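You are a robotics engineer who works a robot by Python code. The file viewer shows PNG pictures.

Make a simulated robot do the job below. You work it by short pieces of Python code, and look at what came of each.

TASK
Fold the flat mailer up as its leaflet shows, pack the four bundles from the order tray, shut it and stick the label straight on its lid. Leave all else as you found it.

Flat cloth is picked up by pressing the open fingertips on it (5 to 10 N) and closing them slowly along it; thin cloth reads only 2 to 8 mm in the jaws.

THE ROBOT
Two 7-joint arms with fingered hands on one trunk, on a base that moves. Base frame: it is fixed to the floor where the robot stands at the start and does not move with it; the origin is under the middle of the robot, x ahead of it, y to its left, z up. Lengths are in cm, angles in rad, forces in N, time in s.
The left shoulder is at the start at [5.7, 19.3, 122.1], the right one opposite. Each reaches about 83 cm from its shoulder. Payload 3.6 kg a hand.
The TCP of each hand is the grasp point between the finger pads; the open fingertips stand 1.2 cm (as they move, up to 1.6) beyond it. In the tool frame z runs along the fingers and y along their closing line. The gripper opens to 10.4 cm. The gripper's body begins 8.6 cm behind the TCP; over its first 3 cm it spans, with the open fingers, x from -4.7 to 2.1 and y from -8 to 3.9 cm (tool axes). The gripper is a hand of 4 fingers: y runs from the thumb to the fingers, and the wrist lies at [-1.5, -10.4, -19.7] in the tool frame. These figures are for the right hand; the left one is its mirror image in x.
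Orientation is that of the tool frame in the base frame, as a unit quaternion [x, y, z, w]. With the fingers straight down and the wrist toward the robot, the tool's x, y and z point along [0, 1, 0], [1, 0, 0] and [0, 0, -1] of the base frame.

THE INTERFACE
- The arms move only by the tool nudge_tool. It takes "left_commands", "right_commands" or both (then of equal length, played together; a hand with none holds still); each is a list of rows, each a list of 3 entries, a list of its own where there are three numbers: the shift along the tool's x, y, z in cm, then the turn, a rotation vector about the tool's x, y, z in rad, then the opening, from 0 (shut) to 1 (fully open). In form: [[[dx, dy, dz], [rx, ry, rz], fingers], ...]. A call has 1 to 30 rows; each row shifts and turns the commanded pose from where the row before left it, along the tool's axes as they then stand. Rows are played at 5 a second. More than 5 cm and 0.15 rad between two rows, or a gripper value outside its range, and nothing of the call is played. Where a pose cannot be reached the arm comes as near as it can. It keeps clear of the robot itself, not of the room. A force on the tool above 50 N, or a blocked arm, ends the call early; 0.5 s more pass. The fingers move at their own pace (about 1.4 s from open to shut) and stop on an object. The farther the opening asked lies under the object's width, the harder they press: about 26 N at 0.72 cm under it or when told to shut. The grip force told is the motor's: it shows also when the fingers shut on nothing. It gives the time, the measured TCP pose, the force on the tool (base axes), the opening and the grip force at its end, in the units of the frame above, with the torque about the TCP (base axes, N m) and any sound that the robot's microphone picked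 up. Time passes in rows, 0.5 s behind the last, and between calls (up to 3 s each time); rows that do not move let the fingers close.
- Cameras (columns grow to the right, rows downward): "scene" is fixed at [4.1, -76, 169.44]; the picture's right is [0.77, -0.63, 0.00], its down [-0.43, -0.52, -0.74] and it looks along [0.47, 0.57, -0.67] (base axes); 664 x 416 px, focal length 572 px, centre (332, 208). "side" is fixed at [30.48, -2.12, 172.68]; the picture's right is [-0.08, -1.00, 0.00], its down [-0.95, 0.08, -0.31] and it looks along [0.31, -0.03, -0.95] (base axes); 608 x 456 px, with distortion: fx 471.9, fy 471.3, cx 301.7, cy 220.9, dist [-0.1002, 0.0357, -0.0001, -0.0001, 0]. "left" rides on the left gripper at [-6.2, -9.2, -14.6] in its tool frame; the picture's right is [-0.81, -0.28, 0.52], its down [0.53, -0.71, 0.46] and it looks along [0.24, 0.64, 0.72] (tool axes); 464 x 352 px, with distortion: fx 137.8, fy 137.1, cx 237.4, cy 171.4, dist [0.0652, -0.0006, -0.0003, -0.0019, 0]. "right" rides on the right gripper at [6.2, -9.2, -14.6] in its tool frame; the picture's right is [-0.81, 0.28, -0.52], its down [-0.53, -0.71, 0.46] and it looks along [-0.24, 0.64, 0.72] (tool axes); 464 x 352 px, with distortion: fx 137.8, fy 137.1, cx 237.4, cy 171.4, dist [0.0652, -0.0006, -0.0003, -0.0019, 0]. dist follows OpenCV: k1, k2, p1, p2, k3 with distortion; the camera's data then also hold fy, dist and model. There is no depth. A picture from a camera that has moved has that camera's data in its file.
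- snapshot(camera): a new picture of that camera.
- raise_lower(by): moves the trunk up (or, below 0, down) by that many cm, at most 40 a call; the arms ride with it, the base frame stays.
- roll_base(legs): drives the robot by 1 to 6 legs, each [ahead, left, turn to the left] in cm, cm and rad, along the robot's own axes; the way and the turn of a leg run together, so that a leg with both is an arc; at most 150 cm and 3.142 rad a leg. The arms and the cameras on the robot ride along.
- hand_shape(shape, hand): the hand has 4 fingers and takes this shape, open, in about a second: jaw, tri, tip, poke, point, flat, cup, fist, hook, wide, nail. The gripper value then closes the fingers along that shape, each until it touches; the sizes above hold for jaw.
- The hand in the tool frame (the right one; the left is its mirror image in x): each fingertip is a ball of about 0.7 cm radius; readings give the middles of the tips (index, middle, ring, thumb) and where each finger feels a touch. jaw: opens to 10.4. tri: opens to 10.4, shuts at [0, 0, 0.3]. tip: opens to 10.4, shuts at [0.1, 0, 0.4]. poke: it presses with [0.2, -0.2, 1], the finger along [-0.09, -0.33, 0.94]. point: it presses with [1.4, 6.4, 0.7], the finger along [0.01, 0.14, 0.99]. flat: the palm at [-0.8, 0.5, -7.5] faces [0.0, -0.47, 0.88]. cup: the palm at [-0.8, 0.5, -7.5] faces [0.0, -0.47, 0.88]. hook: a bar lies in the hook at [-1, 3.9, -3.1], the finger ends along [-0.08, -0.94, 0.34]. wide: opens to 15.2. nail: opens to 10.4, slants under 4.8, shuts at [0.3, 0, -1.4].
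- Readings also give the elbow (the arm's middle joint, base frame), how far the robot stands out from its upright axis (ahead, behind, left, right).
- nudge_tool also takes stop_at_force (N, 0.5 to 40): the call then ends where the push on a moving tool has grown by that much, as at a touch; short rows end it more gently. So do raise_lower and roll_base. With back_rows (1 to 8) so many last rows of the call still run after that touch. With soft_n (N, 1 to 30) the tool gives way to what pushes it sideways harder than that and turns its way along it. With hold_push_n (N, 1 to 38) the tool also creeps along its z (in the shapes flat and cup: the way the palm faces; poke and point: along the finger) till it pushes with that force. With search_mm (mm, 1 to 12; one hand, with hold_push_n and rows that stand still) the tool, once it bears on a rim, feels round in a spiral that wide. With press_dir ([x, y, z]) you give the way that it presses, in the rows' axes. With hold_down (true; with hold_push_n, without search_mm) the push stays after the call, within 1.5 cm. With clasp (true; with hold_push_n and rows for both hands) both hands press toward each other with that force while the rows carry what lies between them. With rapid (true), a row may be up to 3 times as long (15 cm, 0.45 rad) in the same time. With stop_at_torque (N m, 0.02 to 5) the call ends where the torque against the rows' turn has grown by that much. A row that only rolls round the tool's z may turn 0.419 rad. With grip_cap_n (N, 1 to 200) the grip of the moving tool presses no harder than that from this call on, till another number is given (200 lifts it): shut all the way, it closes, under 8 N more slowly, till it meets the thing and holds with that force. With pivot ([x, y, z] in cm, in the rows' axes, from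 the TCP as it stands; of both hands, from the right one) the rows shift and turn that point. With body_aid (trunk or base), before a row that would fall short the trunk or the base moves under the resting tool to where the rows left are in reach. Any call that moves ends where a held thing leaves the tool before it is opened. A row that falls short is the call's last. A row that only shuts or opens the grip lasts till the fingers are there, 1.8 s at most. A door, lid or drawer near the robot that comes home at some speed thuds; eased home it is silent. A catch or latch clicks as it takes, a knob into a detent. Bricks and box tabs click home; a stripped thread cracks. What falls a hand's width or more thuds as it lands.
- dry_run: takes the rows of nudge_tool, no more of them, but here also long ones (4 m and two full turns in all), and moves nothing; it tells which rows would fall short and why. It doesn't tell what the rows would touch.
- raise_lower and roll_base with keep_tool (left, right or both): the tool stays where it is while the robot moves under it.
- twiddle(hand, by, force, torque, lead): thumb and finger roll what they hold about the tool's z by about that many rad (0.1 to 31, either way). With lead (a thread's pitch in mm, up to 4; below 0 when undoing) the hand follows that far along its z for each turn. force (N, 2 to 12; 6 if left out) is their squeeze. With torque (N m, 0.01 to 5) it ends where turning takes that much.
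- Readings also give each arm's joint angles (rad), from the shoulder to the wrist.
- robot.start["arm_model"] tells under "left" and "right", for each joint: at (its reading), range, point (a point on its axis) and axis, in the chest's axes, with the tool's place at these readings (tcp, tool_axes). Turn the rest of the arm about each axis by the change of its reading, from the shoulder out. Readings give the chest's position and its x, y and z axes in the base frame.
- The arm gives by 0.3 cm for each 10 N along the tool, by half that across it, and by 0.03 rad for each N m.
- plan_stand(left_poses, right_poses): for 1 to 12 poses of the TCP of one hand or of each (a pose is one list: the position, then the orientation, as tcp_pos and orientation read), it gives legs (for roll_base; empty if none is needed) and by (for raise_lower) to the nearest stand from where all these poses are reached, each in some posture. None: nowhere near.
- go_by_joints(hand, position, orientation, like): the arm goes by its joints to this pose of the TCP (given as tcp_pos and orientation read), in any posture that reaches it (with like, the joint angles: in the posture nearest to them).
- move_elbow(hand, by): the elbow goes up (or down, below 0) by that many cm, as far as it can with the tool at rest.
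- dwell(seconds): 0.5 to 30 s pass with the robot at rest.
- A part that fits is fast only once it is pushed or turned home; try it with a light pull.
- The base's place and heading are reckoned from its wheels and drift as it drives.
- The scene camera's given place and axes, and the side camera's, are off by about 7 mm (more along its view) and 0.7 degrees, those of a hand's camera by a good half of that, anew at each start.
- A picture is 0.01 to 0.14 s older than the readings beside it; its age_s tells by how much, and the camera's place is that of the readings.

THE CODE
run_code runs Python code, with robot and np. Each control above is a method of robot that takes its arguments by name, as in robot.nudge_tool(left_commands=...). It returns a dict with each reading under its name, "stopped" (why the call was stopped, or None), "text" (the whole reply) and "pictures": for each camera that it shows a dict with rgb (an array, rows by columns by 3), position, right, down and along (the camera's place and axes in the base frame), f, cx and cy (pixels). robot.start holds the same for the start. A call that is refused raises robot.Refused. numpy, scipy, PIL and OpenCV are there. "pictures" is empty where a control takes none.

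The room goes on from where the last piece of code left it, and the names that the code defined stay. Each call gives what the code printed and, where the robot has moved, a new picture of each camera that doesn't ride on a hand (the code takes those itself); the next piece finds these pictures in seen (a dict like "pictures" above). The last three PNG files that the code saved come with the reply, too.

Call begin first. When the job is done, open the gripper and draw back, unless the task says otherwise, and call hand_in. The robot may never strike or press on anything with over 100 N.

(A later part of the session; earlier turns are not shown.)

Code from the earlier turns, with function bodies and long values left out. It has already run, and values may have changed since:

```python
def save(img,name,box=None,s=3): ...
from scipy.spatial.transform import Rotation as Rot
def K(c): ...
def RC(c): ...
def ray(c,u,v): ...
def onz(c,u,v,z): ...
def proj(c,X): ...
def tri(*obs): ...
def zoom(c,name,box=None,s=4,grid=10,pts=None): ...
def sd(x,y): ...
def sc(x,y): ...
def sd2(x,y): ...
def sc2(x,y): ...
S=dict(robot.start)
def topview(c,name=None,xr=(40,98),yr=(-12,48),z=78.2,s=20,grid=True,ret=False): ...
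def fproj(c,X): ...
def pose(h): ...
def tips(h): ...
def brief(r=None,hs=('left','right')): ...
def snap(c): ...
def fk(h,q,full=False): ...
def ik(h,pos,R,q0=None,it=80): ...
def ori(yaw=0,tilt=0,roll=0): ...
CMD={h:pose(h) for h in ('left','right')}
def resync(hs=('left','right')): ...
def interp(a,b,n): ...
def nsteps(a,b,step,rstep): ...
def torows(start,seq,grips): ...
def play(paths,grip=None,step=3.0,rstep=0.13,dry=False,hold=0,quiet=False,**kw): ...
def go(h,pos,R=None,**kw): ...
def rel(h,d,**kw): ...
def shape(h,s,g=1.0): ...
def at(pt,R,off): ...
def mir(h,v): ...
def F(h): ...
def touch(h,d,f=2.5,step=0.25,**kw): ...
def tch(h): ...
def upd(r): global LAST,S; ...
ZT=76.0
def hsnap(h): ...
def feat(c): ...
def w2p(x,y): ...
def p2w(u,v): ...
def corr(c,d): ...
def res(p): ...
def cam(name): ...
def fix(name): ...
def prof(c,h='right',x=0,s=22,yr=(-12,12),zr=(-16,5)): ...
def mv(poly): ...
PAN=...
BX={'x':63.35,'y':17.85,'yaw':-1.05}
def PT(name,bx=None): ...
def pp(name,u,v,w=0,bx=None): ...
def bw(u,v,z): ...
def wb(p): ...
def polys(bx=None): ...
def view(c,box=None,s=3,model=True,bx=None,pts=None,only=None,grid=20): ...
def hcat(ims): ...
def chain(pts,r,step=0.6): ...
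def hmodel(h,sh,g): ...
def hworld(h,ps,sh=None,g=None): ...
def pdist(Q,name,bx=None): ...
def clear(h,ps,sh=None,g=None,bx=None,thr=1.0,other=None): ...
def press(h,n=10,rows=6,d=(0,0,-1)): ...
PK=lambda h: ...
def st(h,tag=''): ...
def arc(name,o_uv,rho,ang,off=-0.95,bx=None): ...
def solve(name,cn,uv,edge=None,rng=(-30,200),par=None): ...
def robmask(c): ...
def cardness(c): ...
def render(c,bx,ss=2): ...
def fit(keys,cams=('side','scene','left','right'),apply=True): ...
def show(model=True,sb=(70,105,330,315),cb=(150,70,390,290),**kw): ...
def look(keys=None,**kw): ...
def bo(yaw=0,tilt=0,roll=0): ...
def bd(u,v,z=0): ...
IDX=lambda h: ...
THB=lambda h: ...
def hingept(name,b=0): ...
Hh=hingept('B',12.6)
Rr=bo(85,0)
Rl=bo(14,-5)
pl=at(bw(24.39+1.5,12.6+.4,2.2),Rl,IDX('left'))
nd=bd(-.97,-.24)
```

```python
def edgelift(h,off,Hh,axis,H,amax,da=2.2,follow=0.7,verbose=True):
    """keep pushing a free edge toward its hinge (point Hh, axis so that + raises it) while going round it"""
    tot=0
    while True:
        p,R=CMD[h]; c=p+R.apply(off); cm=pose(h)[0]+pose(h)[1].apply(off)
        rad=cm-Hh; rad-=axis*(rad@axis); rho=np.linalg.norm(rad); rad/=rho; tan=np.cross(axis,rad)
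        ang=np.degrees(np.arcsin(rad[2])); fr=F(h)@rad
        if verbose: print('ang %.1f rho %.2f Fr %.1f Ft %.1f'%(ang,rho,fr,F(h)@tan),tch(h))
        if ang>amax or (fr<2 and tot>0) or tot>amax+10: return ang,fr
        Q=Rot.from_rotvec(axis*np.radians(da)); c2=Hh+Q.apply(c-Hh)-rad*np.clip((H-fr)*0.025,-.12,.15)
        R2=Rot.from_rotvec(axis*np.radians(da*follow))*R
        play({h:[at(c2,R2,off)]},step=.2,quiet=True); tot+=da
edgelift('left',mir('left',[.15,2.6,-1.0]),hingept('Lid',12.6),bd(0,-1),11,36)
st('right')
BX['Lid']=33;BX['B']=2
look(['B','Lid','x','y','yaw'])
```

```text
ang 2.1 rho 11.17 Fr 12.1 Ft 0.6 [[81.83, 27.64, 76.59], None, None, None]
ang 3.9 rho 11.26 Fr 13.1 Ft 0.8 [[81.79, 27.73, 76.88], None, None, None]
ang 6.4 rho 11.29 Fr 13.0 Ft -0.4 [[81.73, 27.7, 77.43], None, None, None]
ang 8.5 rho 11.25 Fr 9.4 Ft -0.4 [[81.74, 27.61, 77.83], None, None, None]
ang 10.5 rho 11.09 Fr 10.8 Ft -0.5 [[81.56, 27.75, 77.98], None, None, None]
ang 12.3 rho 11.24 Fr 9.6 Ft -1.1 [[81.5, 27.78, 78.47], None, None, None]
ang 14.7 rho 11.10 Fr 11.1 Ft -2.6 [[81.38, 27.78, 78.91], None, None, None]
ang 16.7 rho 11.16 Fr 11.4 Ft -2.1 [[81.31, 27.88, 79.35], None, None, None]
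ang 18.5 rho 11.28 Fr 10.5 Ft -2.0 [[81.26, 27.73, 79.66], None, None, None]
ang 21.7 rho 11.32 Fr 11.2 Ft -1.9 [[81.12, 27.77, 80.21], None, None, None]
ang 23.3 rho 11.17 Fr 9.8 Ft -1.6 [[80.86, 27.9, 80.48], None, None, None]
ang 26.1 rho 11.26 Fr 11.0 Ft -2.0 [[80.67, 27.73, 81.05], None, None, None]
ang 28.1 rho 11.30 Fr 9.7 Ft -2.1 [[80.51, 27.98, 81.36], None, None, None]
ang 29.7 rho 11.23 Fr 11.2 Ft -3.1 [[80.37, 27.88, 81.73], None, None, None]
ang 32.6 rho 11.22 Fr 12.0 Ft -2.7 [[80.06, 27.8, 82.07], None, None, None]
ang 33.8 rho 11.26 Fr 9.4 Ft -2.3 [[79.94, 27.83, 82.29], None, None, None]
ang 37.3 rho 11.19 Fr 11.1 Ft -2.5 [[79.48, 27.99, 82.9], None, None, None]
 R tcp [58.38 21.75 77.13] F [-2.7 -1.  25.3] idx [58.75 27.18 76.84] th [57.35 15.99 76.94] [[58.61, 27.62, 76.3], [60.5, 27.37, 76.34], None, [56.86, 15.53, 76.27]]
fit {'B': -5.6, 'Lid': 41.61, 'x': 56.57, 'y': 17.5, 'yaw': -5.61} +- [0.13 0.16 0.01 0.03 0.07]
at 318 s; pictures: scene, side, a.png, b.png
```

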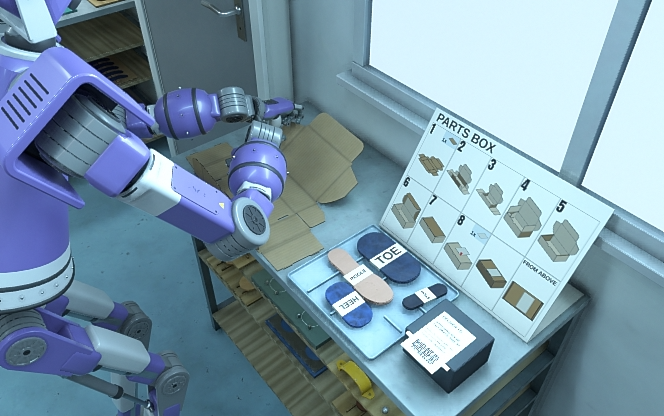

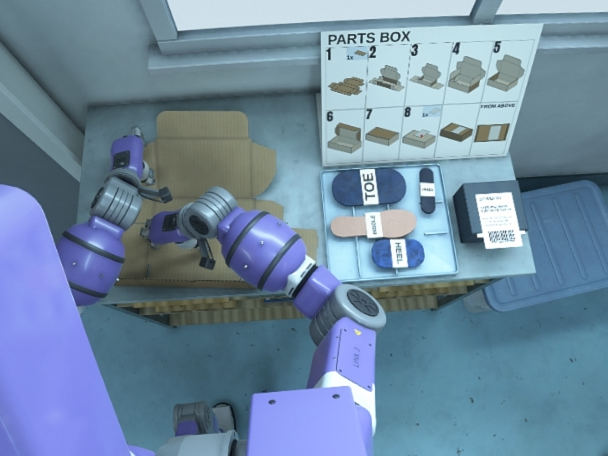

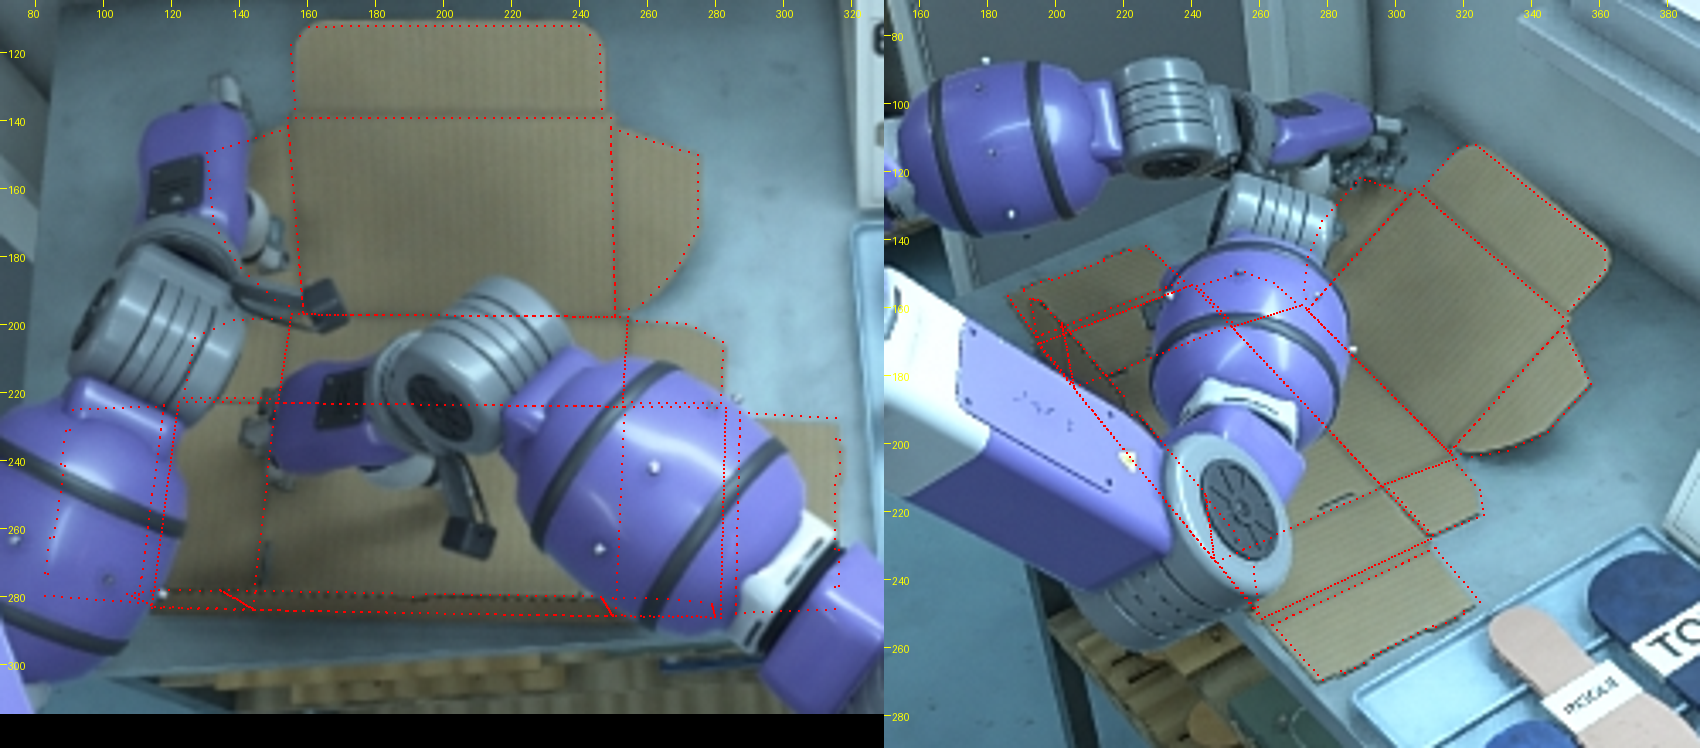

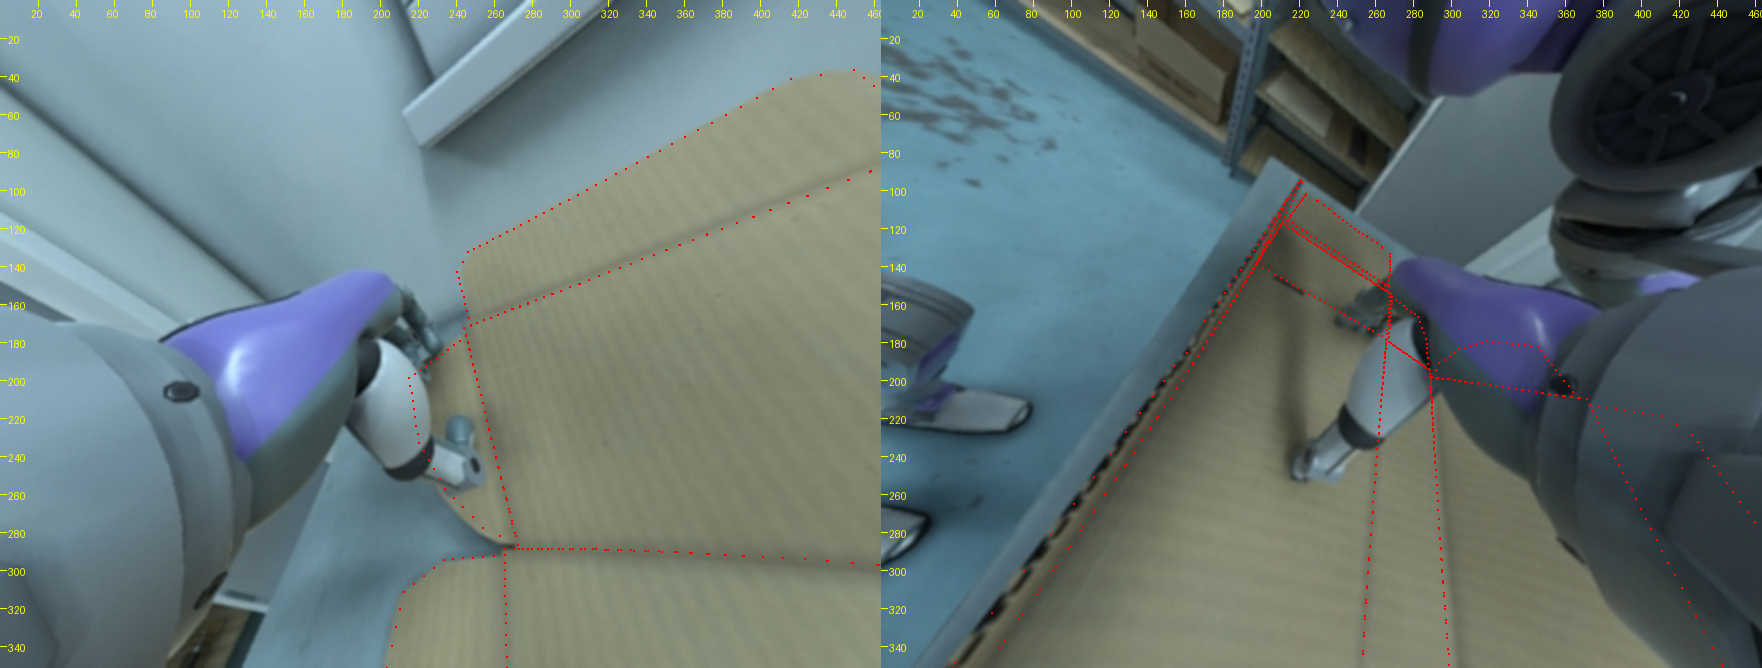

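```python
r=rel('left',bd(1.2,0.2,0.9),step=.3,quiet=True); r=go('left',CMD['left'][0]+[0,0,1.5],quiet=True)
BX.update(B=0,Lid=16)
look(['Lid','x','y','yaw']); brief()
```

```text
fit {'Lid': 15.19, 'x': 56.45, 'y': 17.2, 'yaw': -5.35} +- [0.21 0.01 0.04 0.07]
L [78.13 27.4  83.17] F [0.8 0.3 0.3] T [-0.01 -0.01 -0.03] w 4.75 g 0.0 q [ 0.89  0.22 -0.58  1.44 -0.18 -0.95  0.87]
R [58.54 21.76 77.09] F [-1.3  1.9 23.4] T [ 0.72 -0.15  0.02] w 9.13 g 0.1 q [ 0.98  0.31 -0.95  1.5   1.   -1.07 -0.62]
at 325 s; pictures: scene, side, a.png, b.png
```

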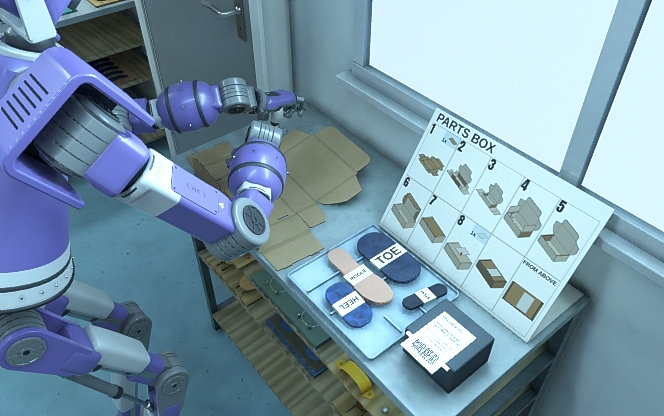

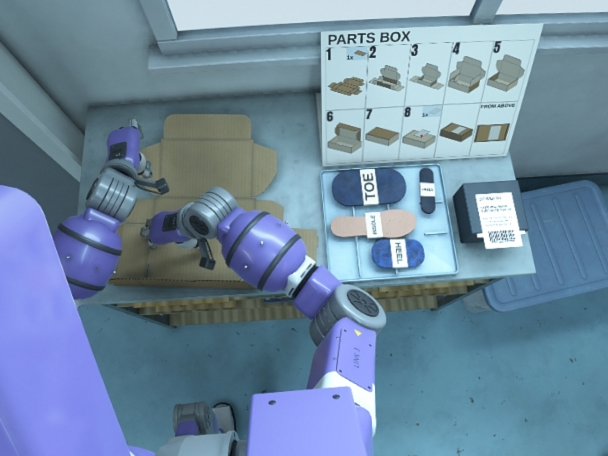

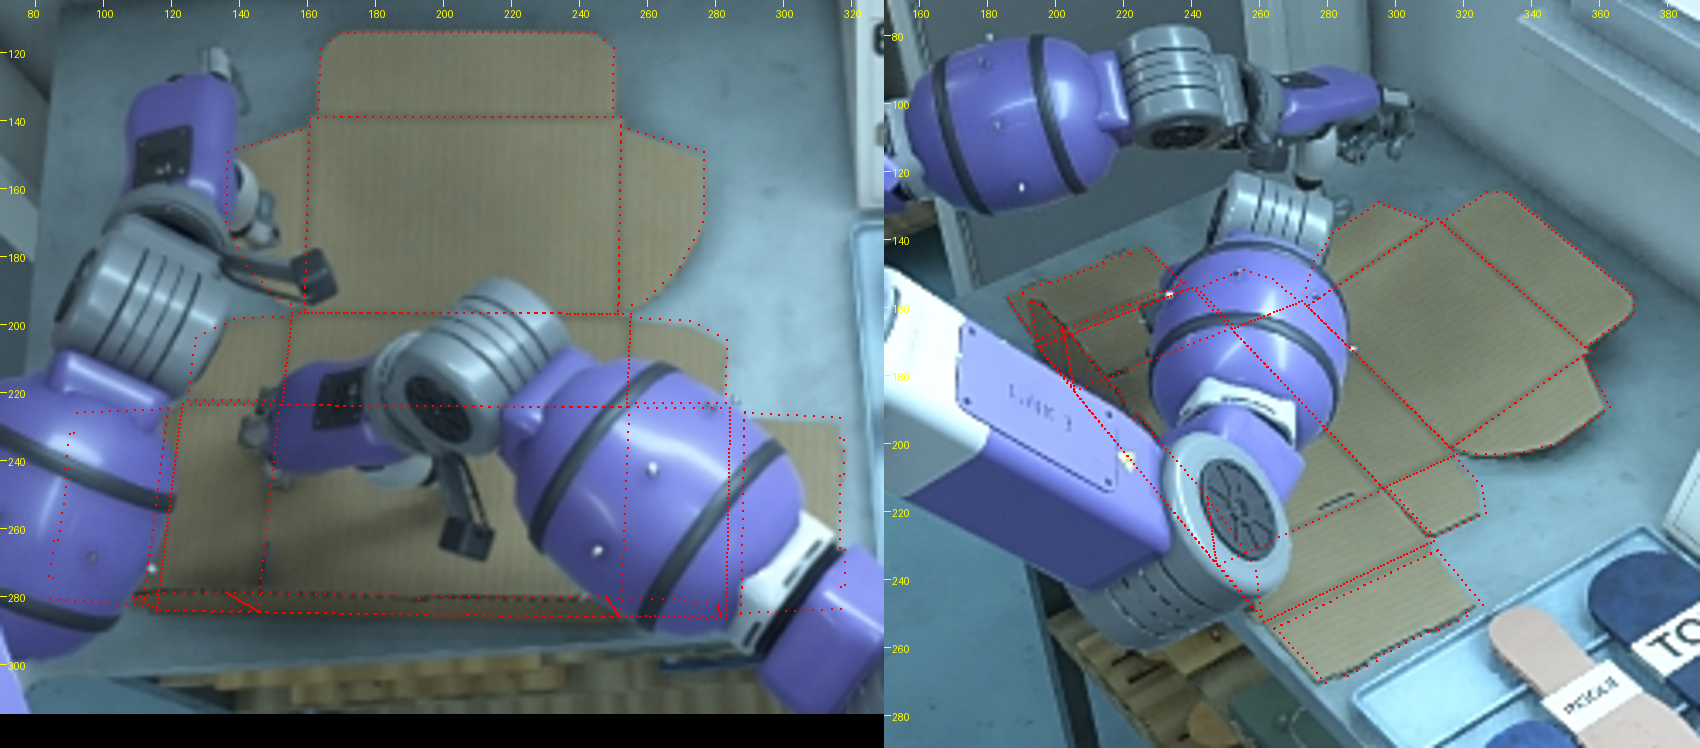

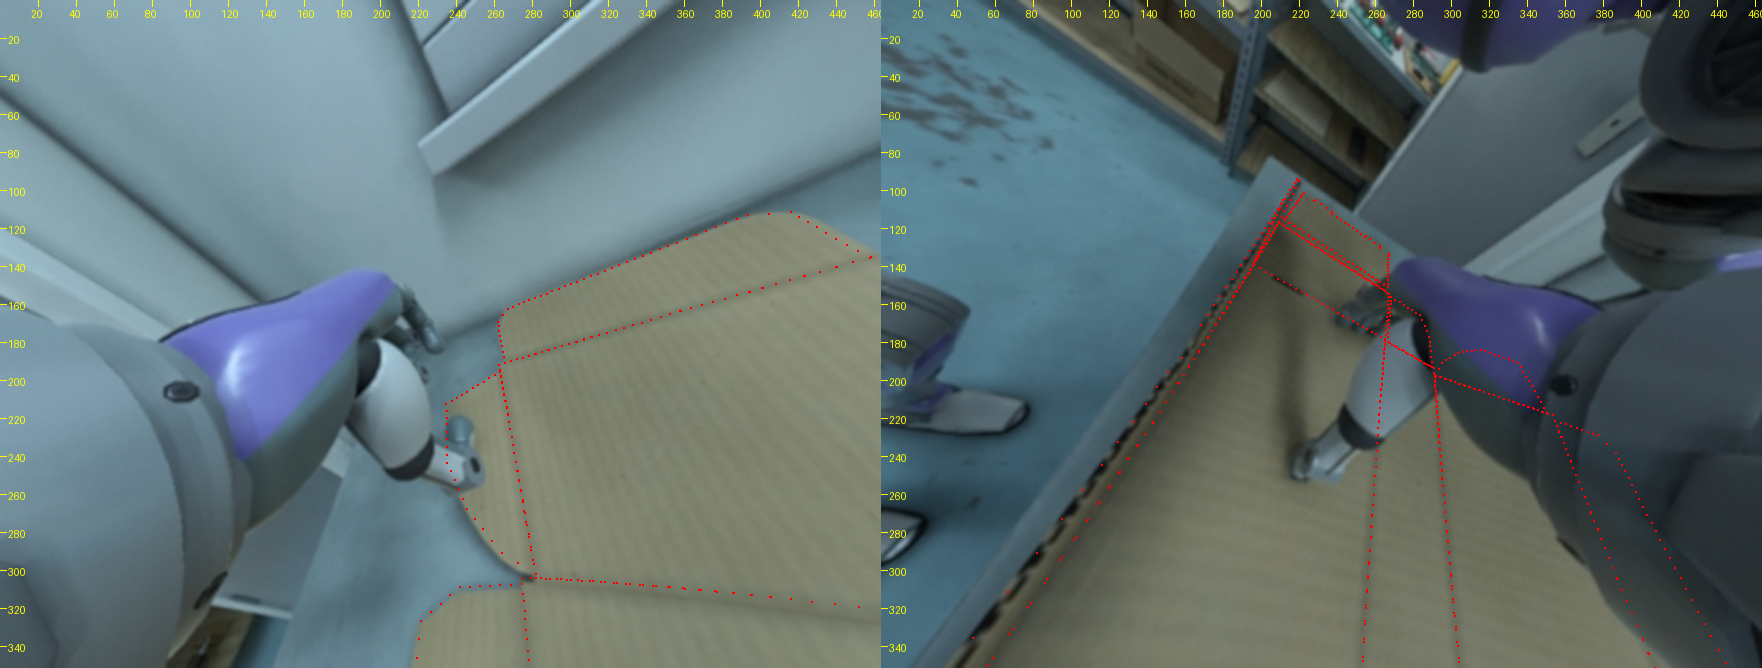

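```python
rel('right',[0,0,9],quiet=True)
play({'left':[([62,36,90],ori(-20,-10))],'right':[([54,2,90],ori(30,-10))]},quiet=True)
print(S['stands out'])
r=upd(robot.roll_base(legs=[[9,0,0]])); resync(); print(r['stopped'],S['robot x, y, heading'],S['chest position'])
play({'left':[([66,34,88],ori(-25,-20))],'right':[([64,0,88],ori(25,-20))]},quiet=True,hold=2); brief()
look()
fit(['x','y','yaw'],cams=('side','scene'),apply=False); fit(['x','y','yaw'],cams=('left',),apply=False); fit(['x','y','yaw'],cams=('right',),apply=False)
```

```text
! off right 1.44 0.029
[55.2, 26.0, 46.1, 48.0]
None [22.67, 16.79, -0.001] [26.45, 16.99, 122.96]
L [66.02 34.06 87.82] F [-0.3 -0.7  0.2] T [ 0.01 -0.01 -0.04] w 4.71 g 0.1 q [ 0.92  0.68 -0.6   2.    0.8  -1.67  0.34]
R [64.15  0.09 88.18] F [-0.6  0.1  0.5] T [-0.01 -0.02  0.01] w 9.88 g 0.0 q [ 0.91  0.74 -0.64  2.07  0.82 -1.65  0.4 ]
fit {'x': 56.21, 'y': 17.21, 'yaw': -5.71} +- [0.05 0.08 0.2 ]
fit {'x': 56.15, 'y': 17.23, 'yaw': -5.87} +- [0.04 0.05 0.1 ]
fit {'x': 56.05, 'y': 17.22, 'yaw': -5.8} +- [0.06 0.06 0.16]
at 334 s; pictures: scene, side, a.png, b.png
```

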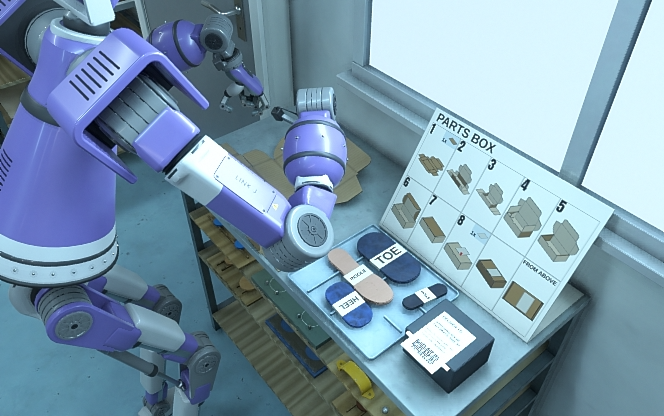

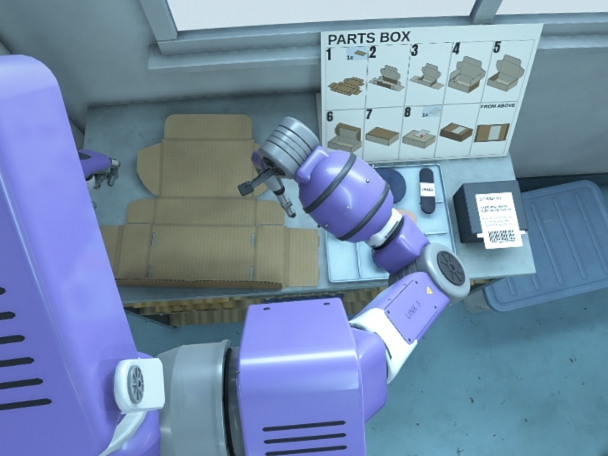

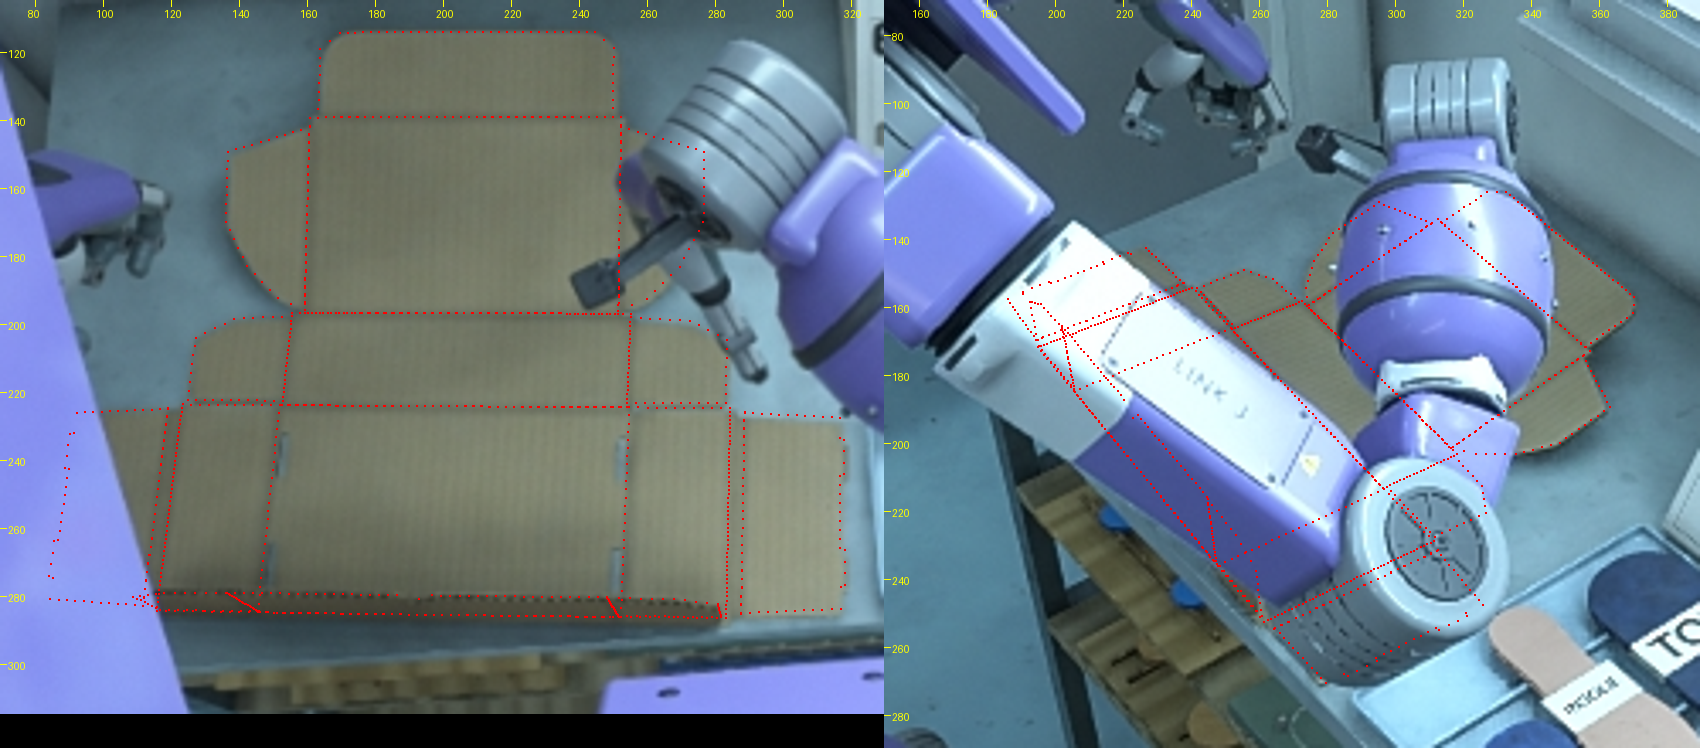

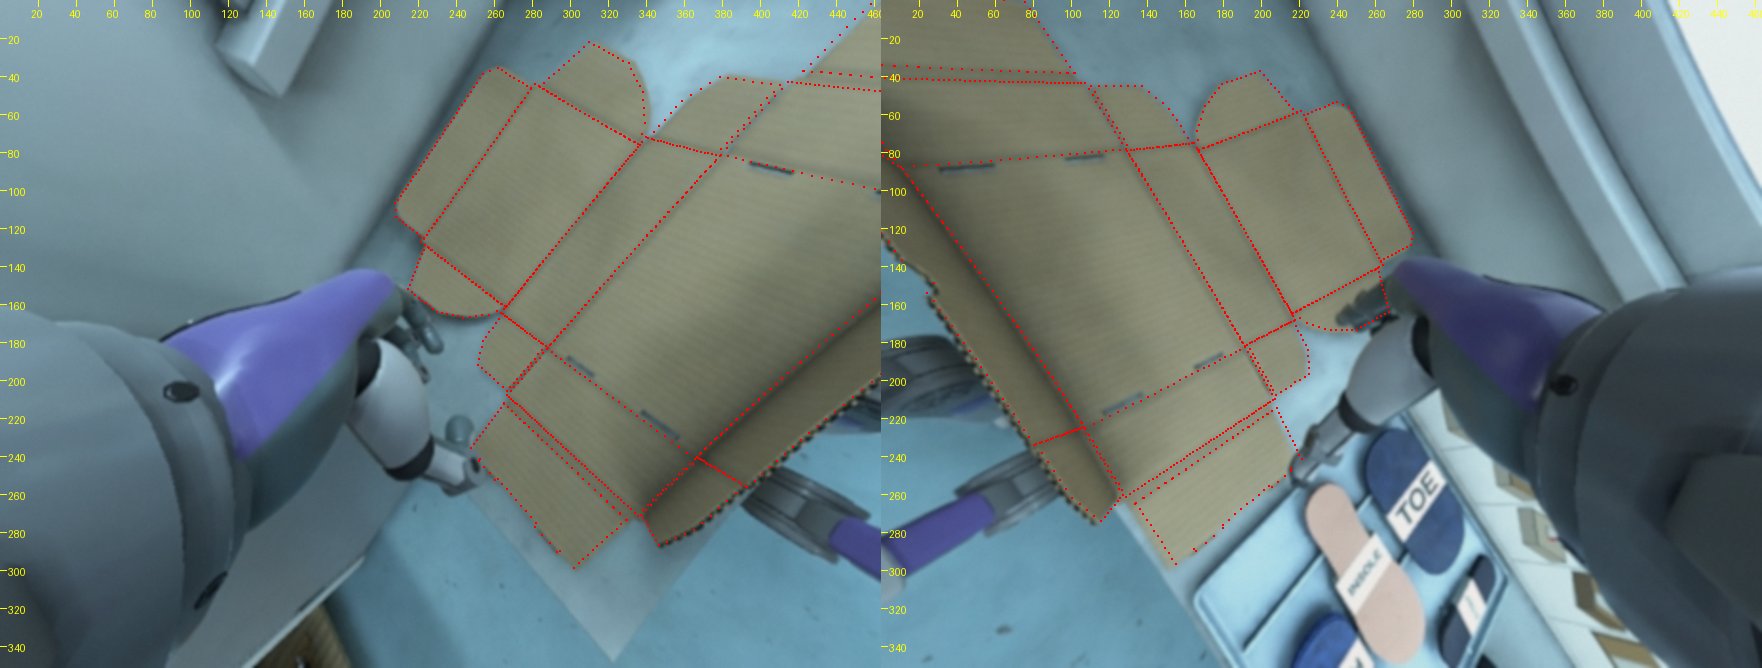

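```python
BX.update(x=56.15,y=17.22,yaw=-5.8)
def settle(*hs):
    tg={h:CMD[h] for h in hs if np.linalg.norm(pose(h)[0]-CMD[h][0])>0.3 or (pose(h)[1].inv()*CMD[h][1]).magnitude()>0.02}
    if tg: resync(list(tg)); play({h:[tg[h]] for h in tg},quiet=True)
def unpress(h,dz=3):
    p,R=pose(h); CMD[h]=(p,R); rel(h,[0,0,dz],quiet=True); resync([h]); CMD[h]=(CMD[h][0],CMD[h][1])
resync()
Rr=bo(90,0); pr=(bw(-3.4,3,1.8),Rr)
Rl=bo(10,-8); hk=lambda b:pp('Lid',23.2,12.7,-0.95,b)
p0=hk(BX); pre=p0+bd(2.6,.4,0); pre[2]=ZT+1.6; p0[2]=ZT+1.6
print(clear('right',pr),clear('left',at(pre,Rl,IDX('left'))),clear('left',at(p0,Rl,IDX('left')),other=[pr,'jaw',1]))
for B,tl in ((10,-5),(30,0),(50,10),(65,20)):
    b=dict(BX,B=B,Lid=29); print(B,clear('left',at(hk(b),bo(10,tl),IDX('left')),bx=b,other=[pr,'jaw',1]),clear('right',pr,bx=b,thr=2))
```

```text
{'base-mid': 0.5, 'base-thumb': 0.6, 'base-index': 0.5, 'table-mid': 0.8, 'table-thumb': 0.9, 'table-index': 0.8} {'WL-mid': -0.5, 'WL-thumb': -0.3, 'table-index': 0.9} {'WL-mid': -0.8, 'WL-thumb': 0.4, 'WL-index': 0.4, 'table-index': 0.9, 'HH cam/palm': 11.2}
10 {'WL-mid': -0.7, 'WL-index': 0.1, 'HH cam/wrist': 10.2} {'base-mid': 0.5, 'base-thumb': 0.6, 'base-index': 0.5, 'F-thumb': 1.7, 'F-index': 1.4, 'SL-mid': 1.8, 'SL-index': 1.8, 'table-mid': 0.8, 'table-thumb': 0.9, 'table-index': 0.8}
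30 {'WL-mid': -0.6, 'WL-index': 0.1, 'HH cam/wrist': 7.9} {'base-mid': 0.5, 'base-thumb': 0.6, 'base-index': 0.5, 'F-thumb': 1.7, 'F-index': 1.4, 'SL-mid': 1.8, 'SL-index': 1.8, 'table-mid': 0.8, 'table-thumb': 0.9, 'table-index': 0.8}
50 {'WL-mid': -0.5, 'WL-index': 0.1, 'HH cam/wrist': 5.2} {'base-mid': 0.5, 'base-thumb': 0.6, 'base-index': 0.5, 'F-thumb': 1.7, 'F-index': 1.4, 'SL-mid': 1.8, 'SL-index': 1.8, 'table-mid': 0.8, 'table-thumb': 0.9, 'table-index': 0.8}
65 {'T-index': 0.9, 'WL-mid': -0.4, 'WL-index': 0.1, 'HH cam/wrist': 5.0} {'base-mid': 0.5, 'base-thumb': 0.6, 'base-index': 0.5, 'F-thumb': 1.7, 'F-index': 1.4, 'SL-mid': 1.8, 'SL-index': 1.8, 'table-mid': 0.8, 'table-thumb': 0.9, 'table-index': 0.8}
at 334 s; pictures: none, as the robot has not moved
```

```python
_hm=hmodel
def hmodel(h,sh,g):
    if sh!='flat': return _hm(h,sh,g)
    X,lab=_hm('right','jaw',1); keep=np.isin(lab,['palm','wrist','cam'])
    M={'index':chain([(.9,3.3,-8),(1,6.4,-5.1),(1.1,9.3,-2.05)],[1,.9,.7]),
       'mid':chain([(-1.2,3.5,-8),(-1.1,7.2,-5),(-1.08,10.5,-1.7)],[1,.9,.7])+chain([(-3.4,3.2,-8.2),(-3.3,6.5,-5.3),(-3.25,9.6,-2.15)],[1,.9,.7]),
       'thumb':chain([(.8,-1.8,-10),(1.8,0,-9.2),(2.8,1.6,-8),(4.1,5.6,-4.7)],[1.4,1.6,1.1,.7])}
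    X=np.vstack([X[keep],np.array(sum(M.values(),[]))]); lab=np.r_[lab[keep],sum([[k]*len(M[k]) for k in M],[])]
    if h=='left': X[:,0]*=-1
    return X,lab
def flatR(d,n):
    d=np.array(d,float);d/=np.linalg.norm(d); n=np.array(n,float); n-=d*(n@d); n/=np.linalg.norm(n)
    y=.882*d-.471*n; z=.471*d+.882*n; return Rot.from_matrix(np.array([np.cross(y,z),y,z]).T)
FT=lambda h: mir(h,[-1.08,10.5,-1.7])
def flatpose(tip,A,s,gam):
    A,s,gam=np.radians([A,s,gam]); er=bd(np.cos(A),0,np.sin(A)); en=bd(-np.sin(A),0,np.cos(A)); ev=bd(0,1)
    d=-ev*np.cos(s)*np.cos(gam)+er*np.sin(gam)*np.cos(s)-en*np.sin(s)
    return at(tip,flatR(d,en),FT('left'))
def lidpose(B,L,rho,v,s,gam):
    b=dict(BX,B=B,Lid=L); return flatpose(pp('Lid',12.95+rho,v,-.9,b),B+L,s,gam),b
W=[flatpose(bw(21,19,6),5,24,15),flatpose(bw(21,17.5,1.3),5,24,15),flatpose(bw(22.3,12,1.2),5,24,15)]
for w in W: print(clear('left',w,'flat',1),w[0]+w[1].apply([1.5,-10.4,-19.7]))
for a in [(8,24,9,10,18,15),(20,28,8.5,8,5,10),(35,28,7,6,-3,0),(50,26,6,5,-5,-10),(65,24,5,4,-6,-18),(80,12,4.5,4,-6,-20),(100,-8,4.2,4,-6,-22),(115,-24,4,4,-6,-22),(130,-40,4,4,-6,-22)]:
    w,b=lidpose(*a); W.append(w); print(a,clear('left',w,'flat',1,bx=b,other=[pr,'jaw',1],thr=.6),{k:v for k,v in clear('right',pr,bx=b,thr=1).items() if k[:4] not in('base','tabl')},w[0]+w[1].apply([1.5,-10.4,-19.7]))
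mid=[(np.array([68,36,92.]),ori(-40,0,-40)),(W[0][0]+[-2,2,6],W[0][1])]
print(play({'left':mid+W},dry=True,step=5,rstep=.3))
```

```text
{} [73.78 60.67 86.77]
{'table-mid': 0.6} [73.63 59.18 82.07]
{'WL-mid': -0.9, 'WL-index': -0.2, 'table-mid': 0.5} [74.37 53.58 81.97]
(8, 24, 9, 10, 18, 15) {'Lid-mid': -0.3, 'Lid-index': 0.6, 'WL-mid': -0.6, 'WL-index': -0.7, 'HH mid/mid': 17.4} {} [73.02 52.11 79.24]
(20, 28, 8.5, 8, 5, 10) {'Lid-mid': -0.1, 'Lid-index': -0.3, 'WL-mid': 0.2, 'WL-index': -0.2, 'table-wrist': -1.6, 'HH mid/mid': 15.9} {} [77.77 50.05 77.73]
(35, 28, 7, 6, -3, 0) {'Lid-mid': 0.1, 'Lid-index': -0.1, 'HH mid/mid': 13.3} {} [81.55 47.37 81.84]
(50, 26, 6, 5, -5, -10) {'Lid-mid': 0.1, 'Lid-index': -0.1, 'HH mid/mid': 11.0} {} [81.3  45.78 88.59]
(65, 24, 5, 4, -6, -18) {'Lid-mid': 0.0, 'Lid-index': -0.1, 'HH mid/palm': 8.6} {} [78.23 44.11 94.37]
(80, 12, 4.5, 4, -6, -20) {'Lid-mid': 0.0, 'Lid-index': -0.1, 'HH index/palm': 6.8} {} [75.96 44.06 95.73]
(100, -8, 4.2, 4, -6, -22) {'Lid-mid': 0.0, 'Lid-index': -0.1, 'HH index/palm': 4.7} {} [73.73 43.97 96.29]
(115, -24, 4, 4, -6, -22) {'Lid-mid': 0.0, 'Lid-index': -0.1, 'HH index/palm': 3.2} {'T-wrist': 0.7} [72.42 44.1  95.43]
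(130, -40, 4, 4, -6, -22) {'Lid-mid': 0.1, 'Lid-index': -0.1, 'HH index/palm': 1.8} {'Lid-palm': 1.0, 'Lid-wrist': 0.4, 'T-wrist': -0.4} [71.27 44.22 94.38]
left hand would fall short: row 13, 14, 15, 16, 17, 18, 19, 20, 21, 22, 23, 24, 25, 26, 27 (row 13: the arm is stretched; short by 3.3 cm and 0.0 rad; another posture of the arm reaches the last pose; with body_aid the robot looks for a place from which the rows are in reach)
left fingertips at the last pose, as now bent (base frame): [[57.6, 26.9, 88.7], [59.9, 31.2, 89.5], [60.6, 32.2, 88.2], [55.9, 32.5, 90.9]]
at 334 s; pictures: scene, side
```

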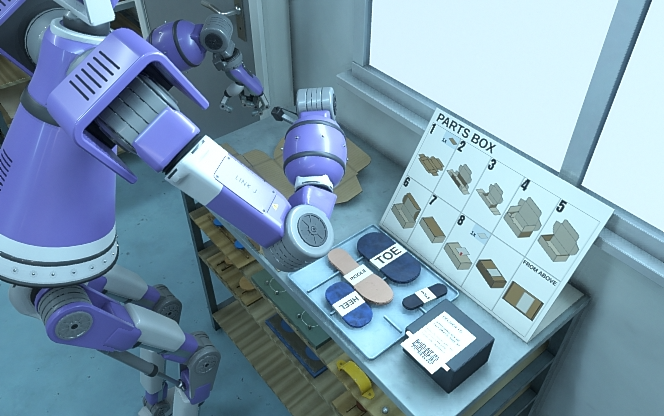

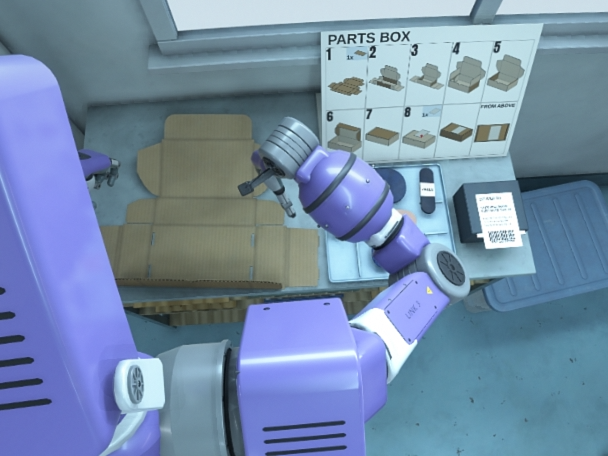

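```python
def ony(c,u,v,y):
    o,r=ray(c,u,v); return o+r*(y-o[1])/r[1]
sc_=fix('scene'); print('knee centre',ony(sc_,203,363,3),'knee front',ony(sc_,219,355,5),'hip',ony(sc_,60,300,-2))
play({'left':[([66,36,96],ori(-25,-20))],'right':[([62,0,96],ori(25,-20))]},quiet=True)
r=upd(robot.raise_lower(by=-6,stop_at_force=10)); resync(); print(r['stopped'],S['chest position'],S['chest axes'],S['stands out'],S['trunk travel left (down, up)']); brief()
```

```text
knee centre [29.81  3.   47.21] knee front [35.    5.   43.23] hip [ 7.79 -2.   94.33]
None [28.22, 16.94, 116.7] [[0.8749, -0.0036, -0.4843], [0.0041, 1.0, 0.0], [0.4843, -0.002, 0.8749]] [50.8, 26.1, 48.0, 48.2] [-39.0, 14.6]
L [66.26 35.88 90.19] F [0.2 0.7 0.1] T [-0.04  0.03 -0.02] w 4.71 g 0.1 q [ 1.16  0.79 -0.54  2.14  1.02 -1.82  0.42]
R [61.87  0.06 89.97] F [-0.6  0.   0.1] T [ 0.01 -0.03  0.01] w 9.88 g 0.1 q [ 1.14  0.81 -0.59  2.29  1.02 -1.84  0.57]
at 340 s; pictures: scene, side
```

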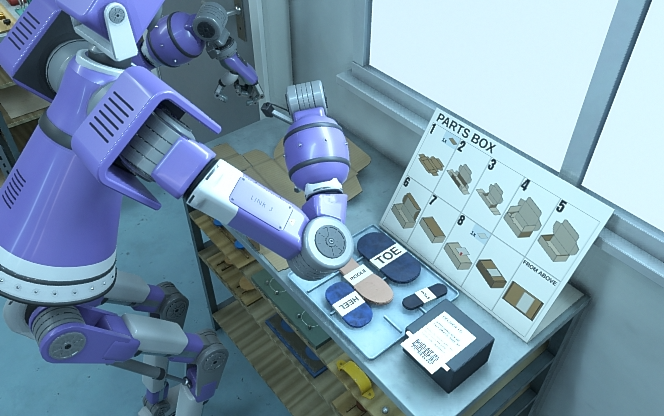

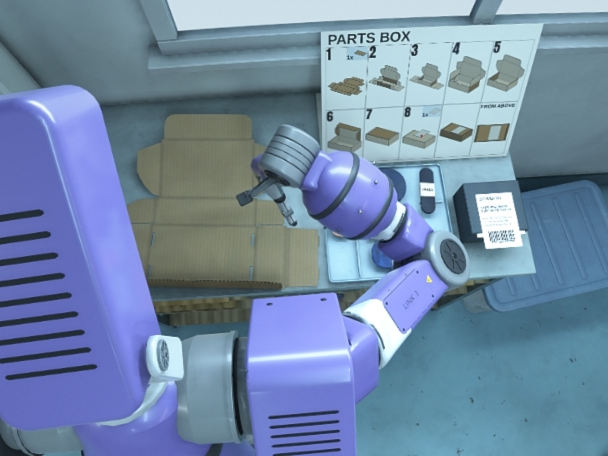

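```python
TI=lambda h: mir(h,[-0.02,2.27,0.36])
Rl=bo(10,-28); hk=lambda b:pp('Lid',23.1,12.7,-0.95,b)
p0=hk(BX); pre=p0+bd(2.6,.4,0); pre[2]=ZT+1.3; p0[2]=ZT+1.3
print(clear('left',at(pre,Rl,TI('left')),'tip',.3),clear('left',at(p0,Rl,TI('left')),'tip',.3,other=[pr,'jaw',1]))
HK=[]
for B,L,tl in ((5,24,-25),(12,28,-22),(22,29,-17),(32,29,-12),(42,29,-6),(52,29,0),(60,29,5),(68,29,10)):
    b=dict(BX,B=B,Lid=L); w=at(hk(b),bo(10,tl),TI('left')); HK.append(w); print(B,clear('left',w,'tip',.3,bx=b,other=[pr,'jaw',1]))
a1=at(pre+[0,2,8],Rl,TI('left'))
pth={'left':[(a1[0]+[-5,3,3],Rl),a1,at(pre,Rl,TI('left'))],'right':[(pr[0]+[0,-8,11],bo(55)),(pr[0]+[0,0,8],Rr),(pr[0]+[0,0,2],Rr)]}
t=play(pth,dry=True); print(t); t2=play({'left':pth['left']+HK},dry=True); print(t2)
if 'every row' in t and 'every row' in t2:
    shape('left','tip'); r=play(pth,grip={'left':.3,'right':1},quiet=True); settle('left','right'); go('right',*pr,quiet=True); press('right',22,12); st('right'); st('left')
    go('left',*at(p0,Rl,TI('left')),step=.5,quiet=True); st('left'); brief()
    look()
```

```text
{'WL-thumb': 0.2, 'table-index': 0.6} {'WL-mid': 0.4, 'WL-thumb': 0.8, 'WL-index': 0.5, 'table-index': 0.6, 'HH thumb/mid': 18.2}
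5 {'WL-mid': 1.0, 'WL-index': 0.1, 'HH thumb/mid': 17.2}
12 {'WL-index': 0.1, 'HH thumb/mid': 16.2}
22 {'WL-index': 0.1, 'HH cam/wrist': 14.1}
32 {'WL-index': 0.1, 'HH cam/wrist': 12.1}
42 {'WL-index': 0.1, 'HH cam/wrist': 9.9}
52 {'WL-index': 0.1, 'HH cam/wrist': 8.2}
60 {'WL-index': 0.1, 'HH cam/wrist': 7.3}
68 {'WL-index': 0.1, 'HH cam/wrist': 6.9}
right hand would fall short: row 4, 5, 6 (row 4: joint 4 at its end (1 is at the shoulder); short by 2.5 cm and 0.087 rad; another posture of the arm reaches the last pose; with body_aid the robot looks for a place from which the rows are in reach)
left fingertips at the last pose, as now bent (base frame): [[84.2, 27.7, 78.4], [82.7, 28.6, 82.9], [82.7, 30.2, 83.8], [78.8, 27.3, 81.4]]
right fingertips at the last pose, as now bent (base frame): [[52.9, 26.1, 79.4], [54.7, 26.2, 79.4], [56.3, 26.2, 79.8], [52.4, 14.5, 79.7]]
left hand would fall short: row 20 (row 20: joint 4 at its end (1 is at the shoulder); short by 1.7 cm and 0.07 rad; the last pose is in reach with the trunk moved by 5.0 cm; with body_aid the robot looks for a place from which the rows are in reach)
left fingertips at the last pose, as now bent (base frame): [[66.3, 28.9, 94.0], [62.4, 29.6, 96.6], [61.8, 31.2, 97.4], [60.3, 28.4, 92.9]]
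at 340 s; pictures: scene, side
```

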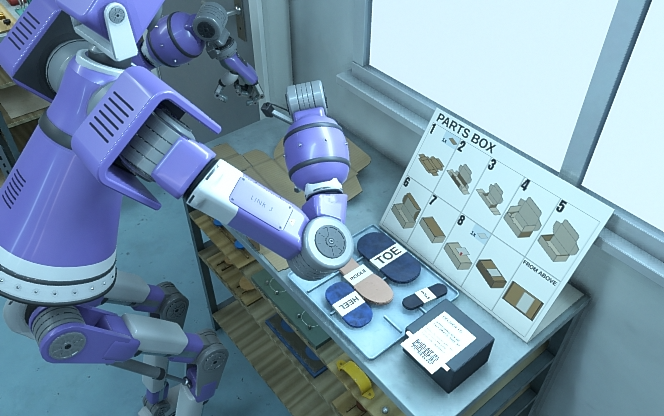

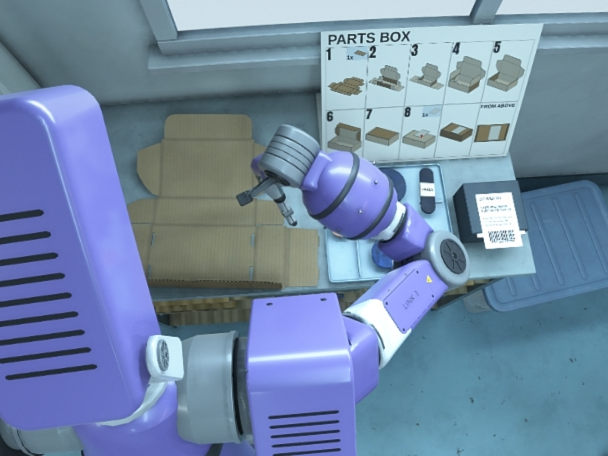

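```python
HK=[]
for B,L,tl in ((5,24,-26),(12,28,-24),(22,29,-21),(32,29,-18),(42,29,-15),(52,29,-12),(60,29,-10),(68,29,-8)):
    b=dict(BX,B=B,Lid=L); w=at(hk(b),bo(10,tl),TI('left')); HK.append(w); print(B,clear('left',w,'tip',.3,bx=b,other=[pr,'jaw',1]))
pth={'left':[(a1[0]+[-5,3,3],Rl),a1,at(pre,Rl,TI('left'))],'right':[(pr[0]+[8,-6,8],bo(70,-5)),(pr[0]+[3,0,6],Rr),(pr[0]+[0,0,2],Rr)]}
t=play(pth,dry=True); print(t); t2=play({'left':pth['left']+HK},dry=True); print(t2)
if 'every row' in t and 'every row' in t2:
    shape('left','tip'); r=play(pth,grip={'left':.3,'right':1},quiet=True); settle('left','right'); go('right',*pr,quiet=True); press('right',22,12); st('right'); st('left')
    go('left',*at(p0,Rl,TI('left')),step=.5,quiet=True); st('left'); brief()
    look()
```

```text
5 {'WL-mid': 1.0, 'WL-index': 0.1, 'HH thumb/mid': 17.3}
12 {'WL-index': 0.1, 'HH thumb/mid': 16.2}
22 {'WL-index': 0.1, 'HH thumb/mid': 14.8}
32 {'WL-index': 0.1, 'HH thumb/mid': 13.3}
42 {'WL-index': 0.1, 'HH thumb/mid': 11.8}
52 {'WL-index': 0.1, 'HH thumb/mid': 10.3}
60 {'WL-index': 0.1, 'HH thumb/mid': 9.2}
68 {'WL-index': 0.1, 'HH thumb/palm': 8.2}
every row is in reach
left fingertips at the last pose, as now bent (base frame): [[84.2, 27.7, 78.4], [82.7, 28.6, 82.9], [82.7, 30.2, 83.8], [78.8, 27.3, 81.3]]
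right fingertips at the last pose, as now bent (base frame): [[52.9, 26.1, 79.4], [54.7, 26.2, 79.4], [56.3, 26.2, 79.8], [52.4, 14.5, 79.7]]
every row is in reach
left fingertips at the last pose, as now bent (base frame): [[66.9, 28.9, 93.8], [63.9, 29.7, 97.5], [63.6, 31.3, 98.3], [60.8, 28.5, 94.6]]
 R tcp [53.08 20.62 77.23] F [-3.3 -8.3 21.8] idx [53.01 26.38 77.12] th [52.47 14.45 76.93] [None, [54.56, 26.79, 76.38], None, [52.46, 14.35, 76.27]]
 L tcp [81.08 27.4  78.58] F [0.5 0.2 0. ] idx [82.93 27.51 77.19] th [78.84 27.26 79.46] None
 L tcp [78.65 27.09 78.61] F [-0.2 -0.4 -0.1] idx [80.5  27.2  77.22] th [76.41 26.95 79.49] None
L [78.65 27.09 78.61] F [-0.2 -0.4 -0.1] T [ 0.03  0.01 -0.03] w 3.18 g 0.1 q [ 1.44  0.38 -0.97  1.3   0.81 -1.58  0.77]
R [53.07 20.59 77.26] F [-2.4 -7.1 23.4] T [ 0.63 -0.18  0.14] w 10.09 g 0.0 q [ 0.95  0.56 -1.08  2.2   0.82 -1.18 -0.23]
at 351 s; pictures: scene, side, a.png, b.png
```

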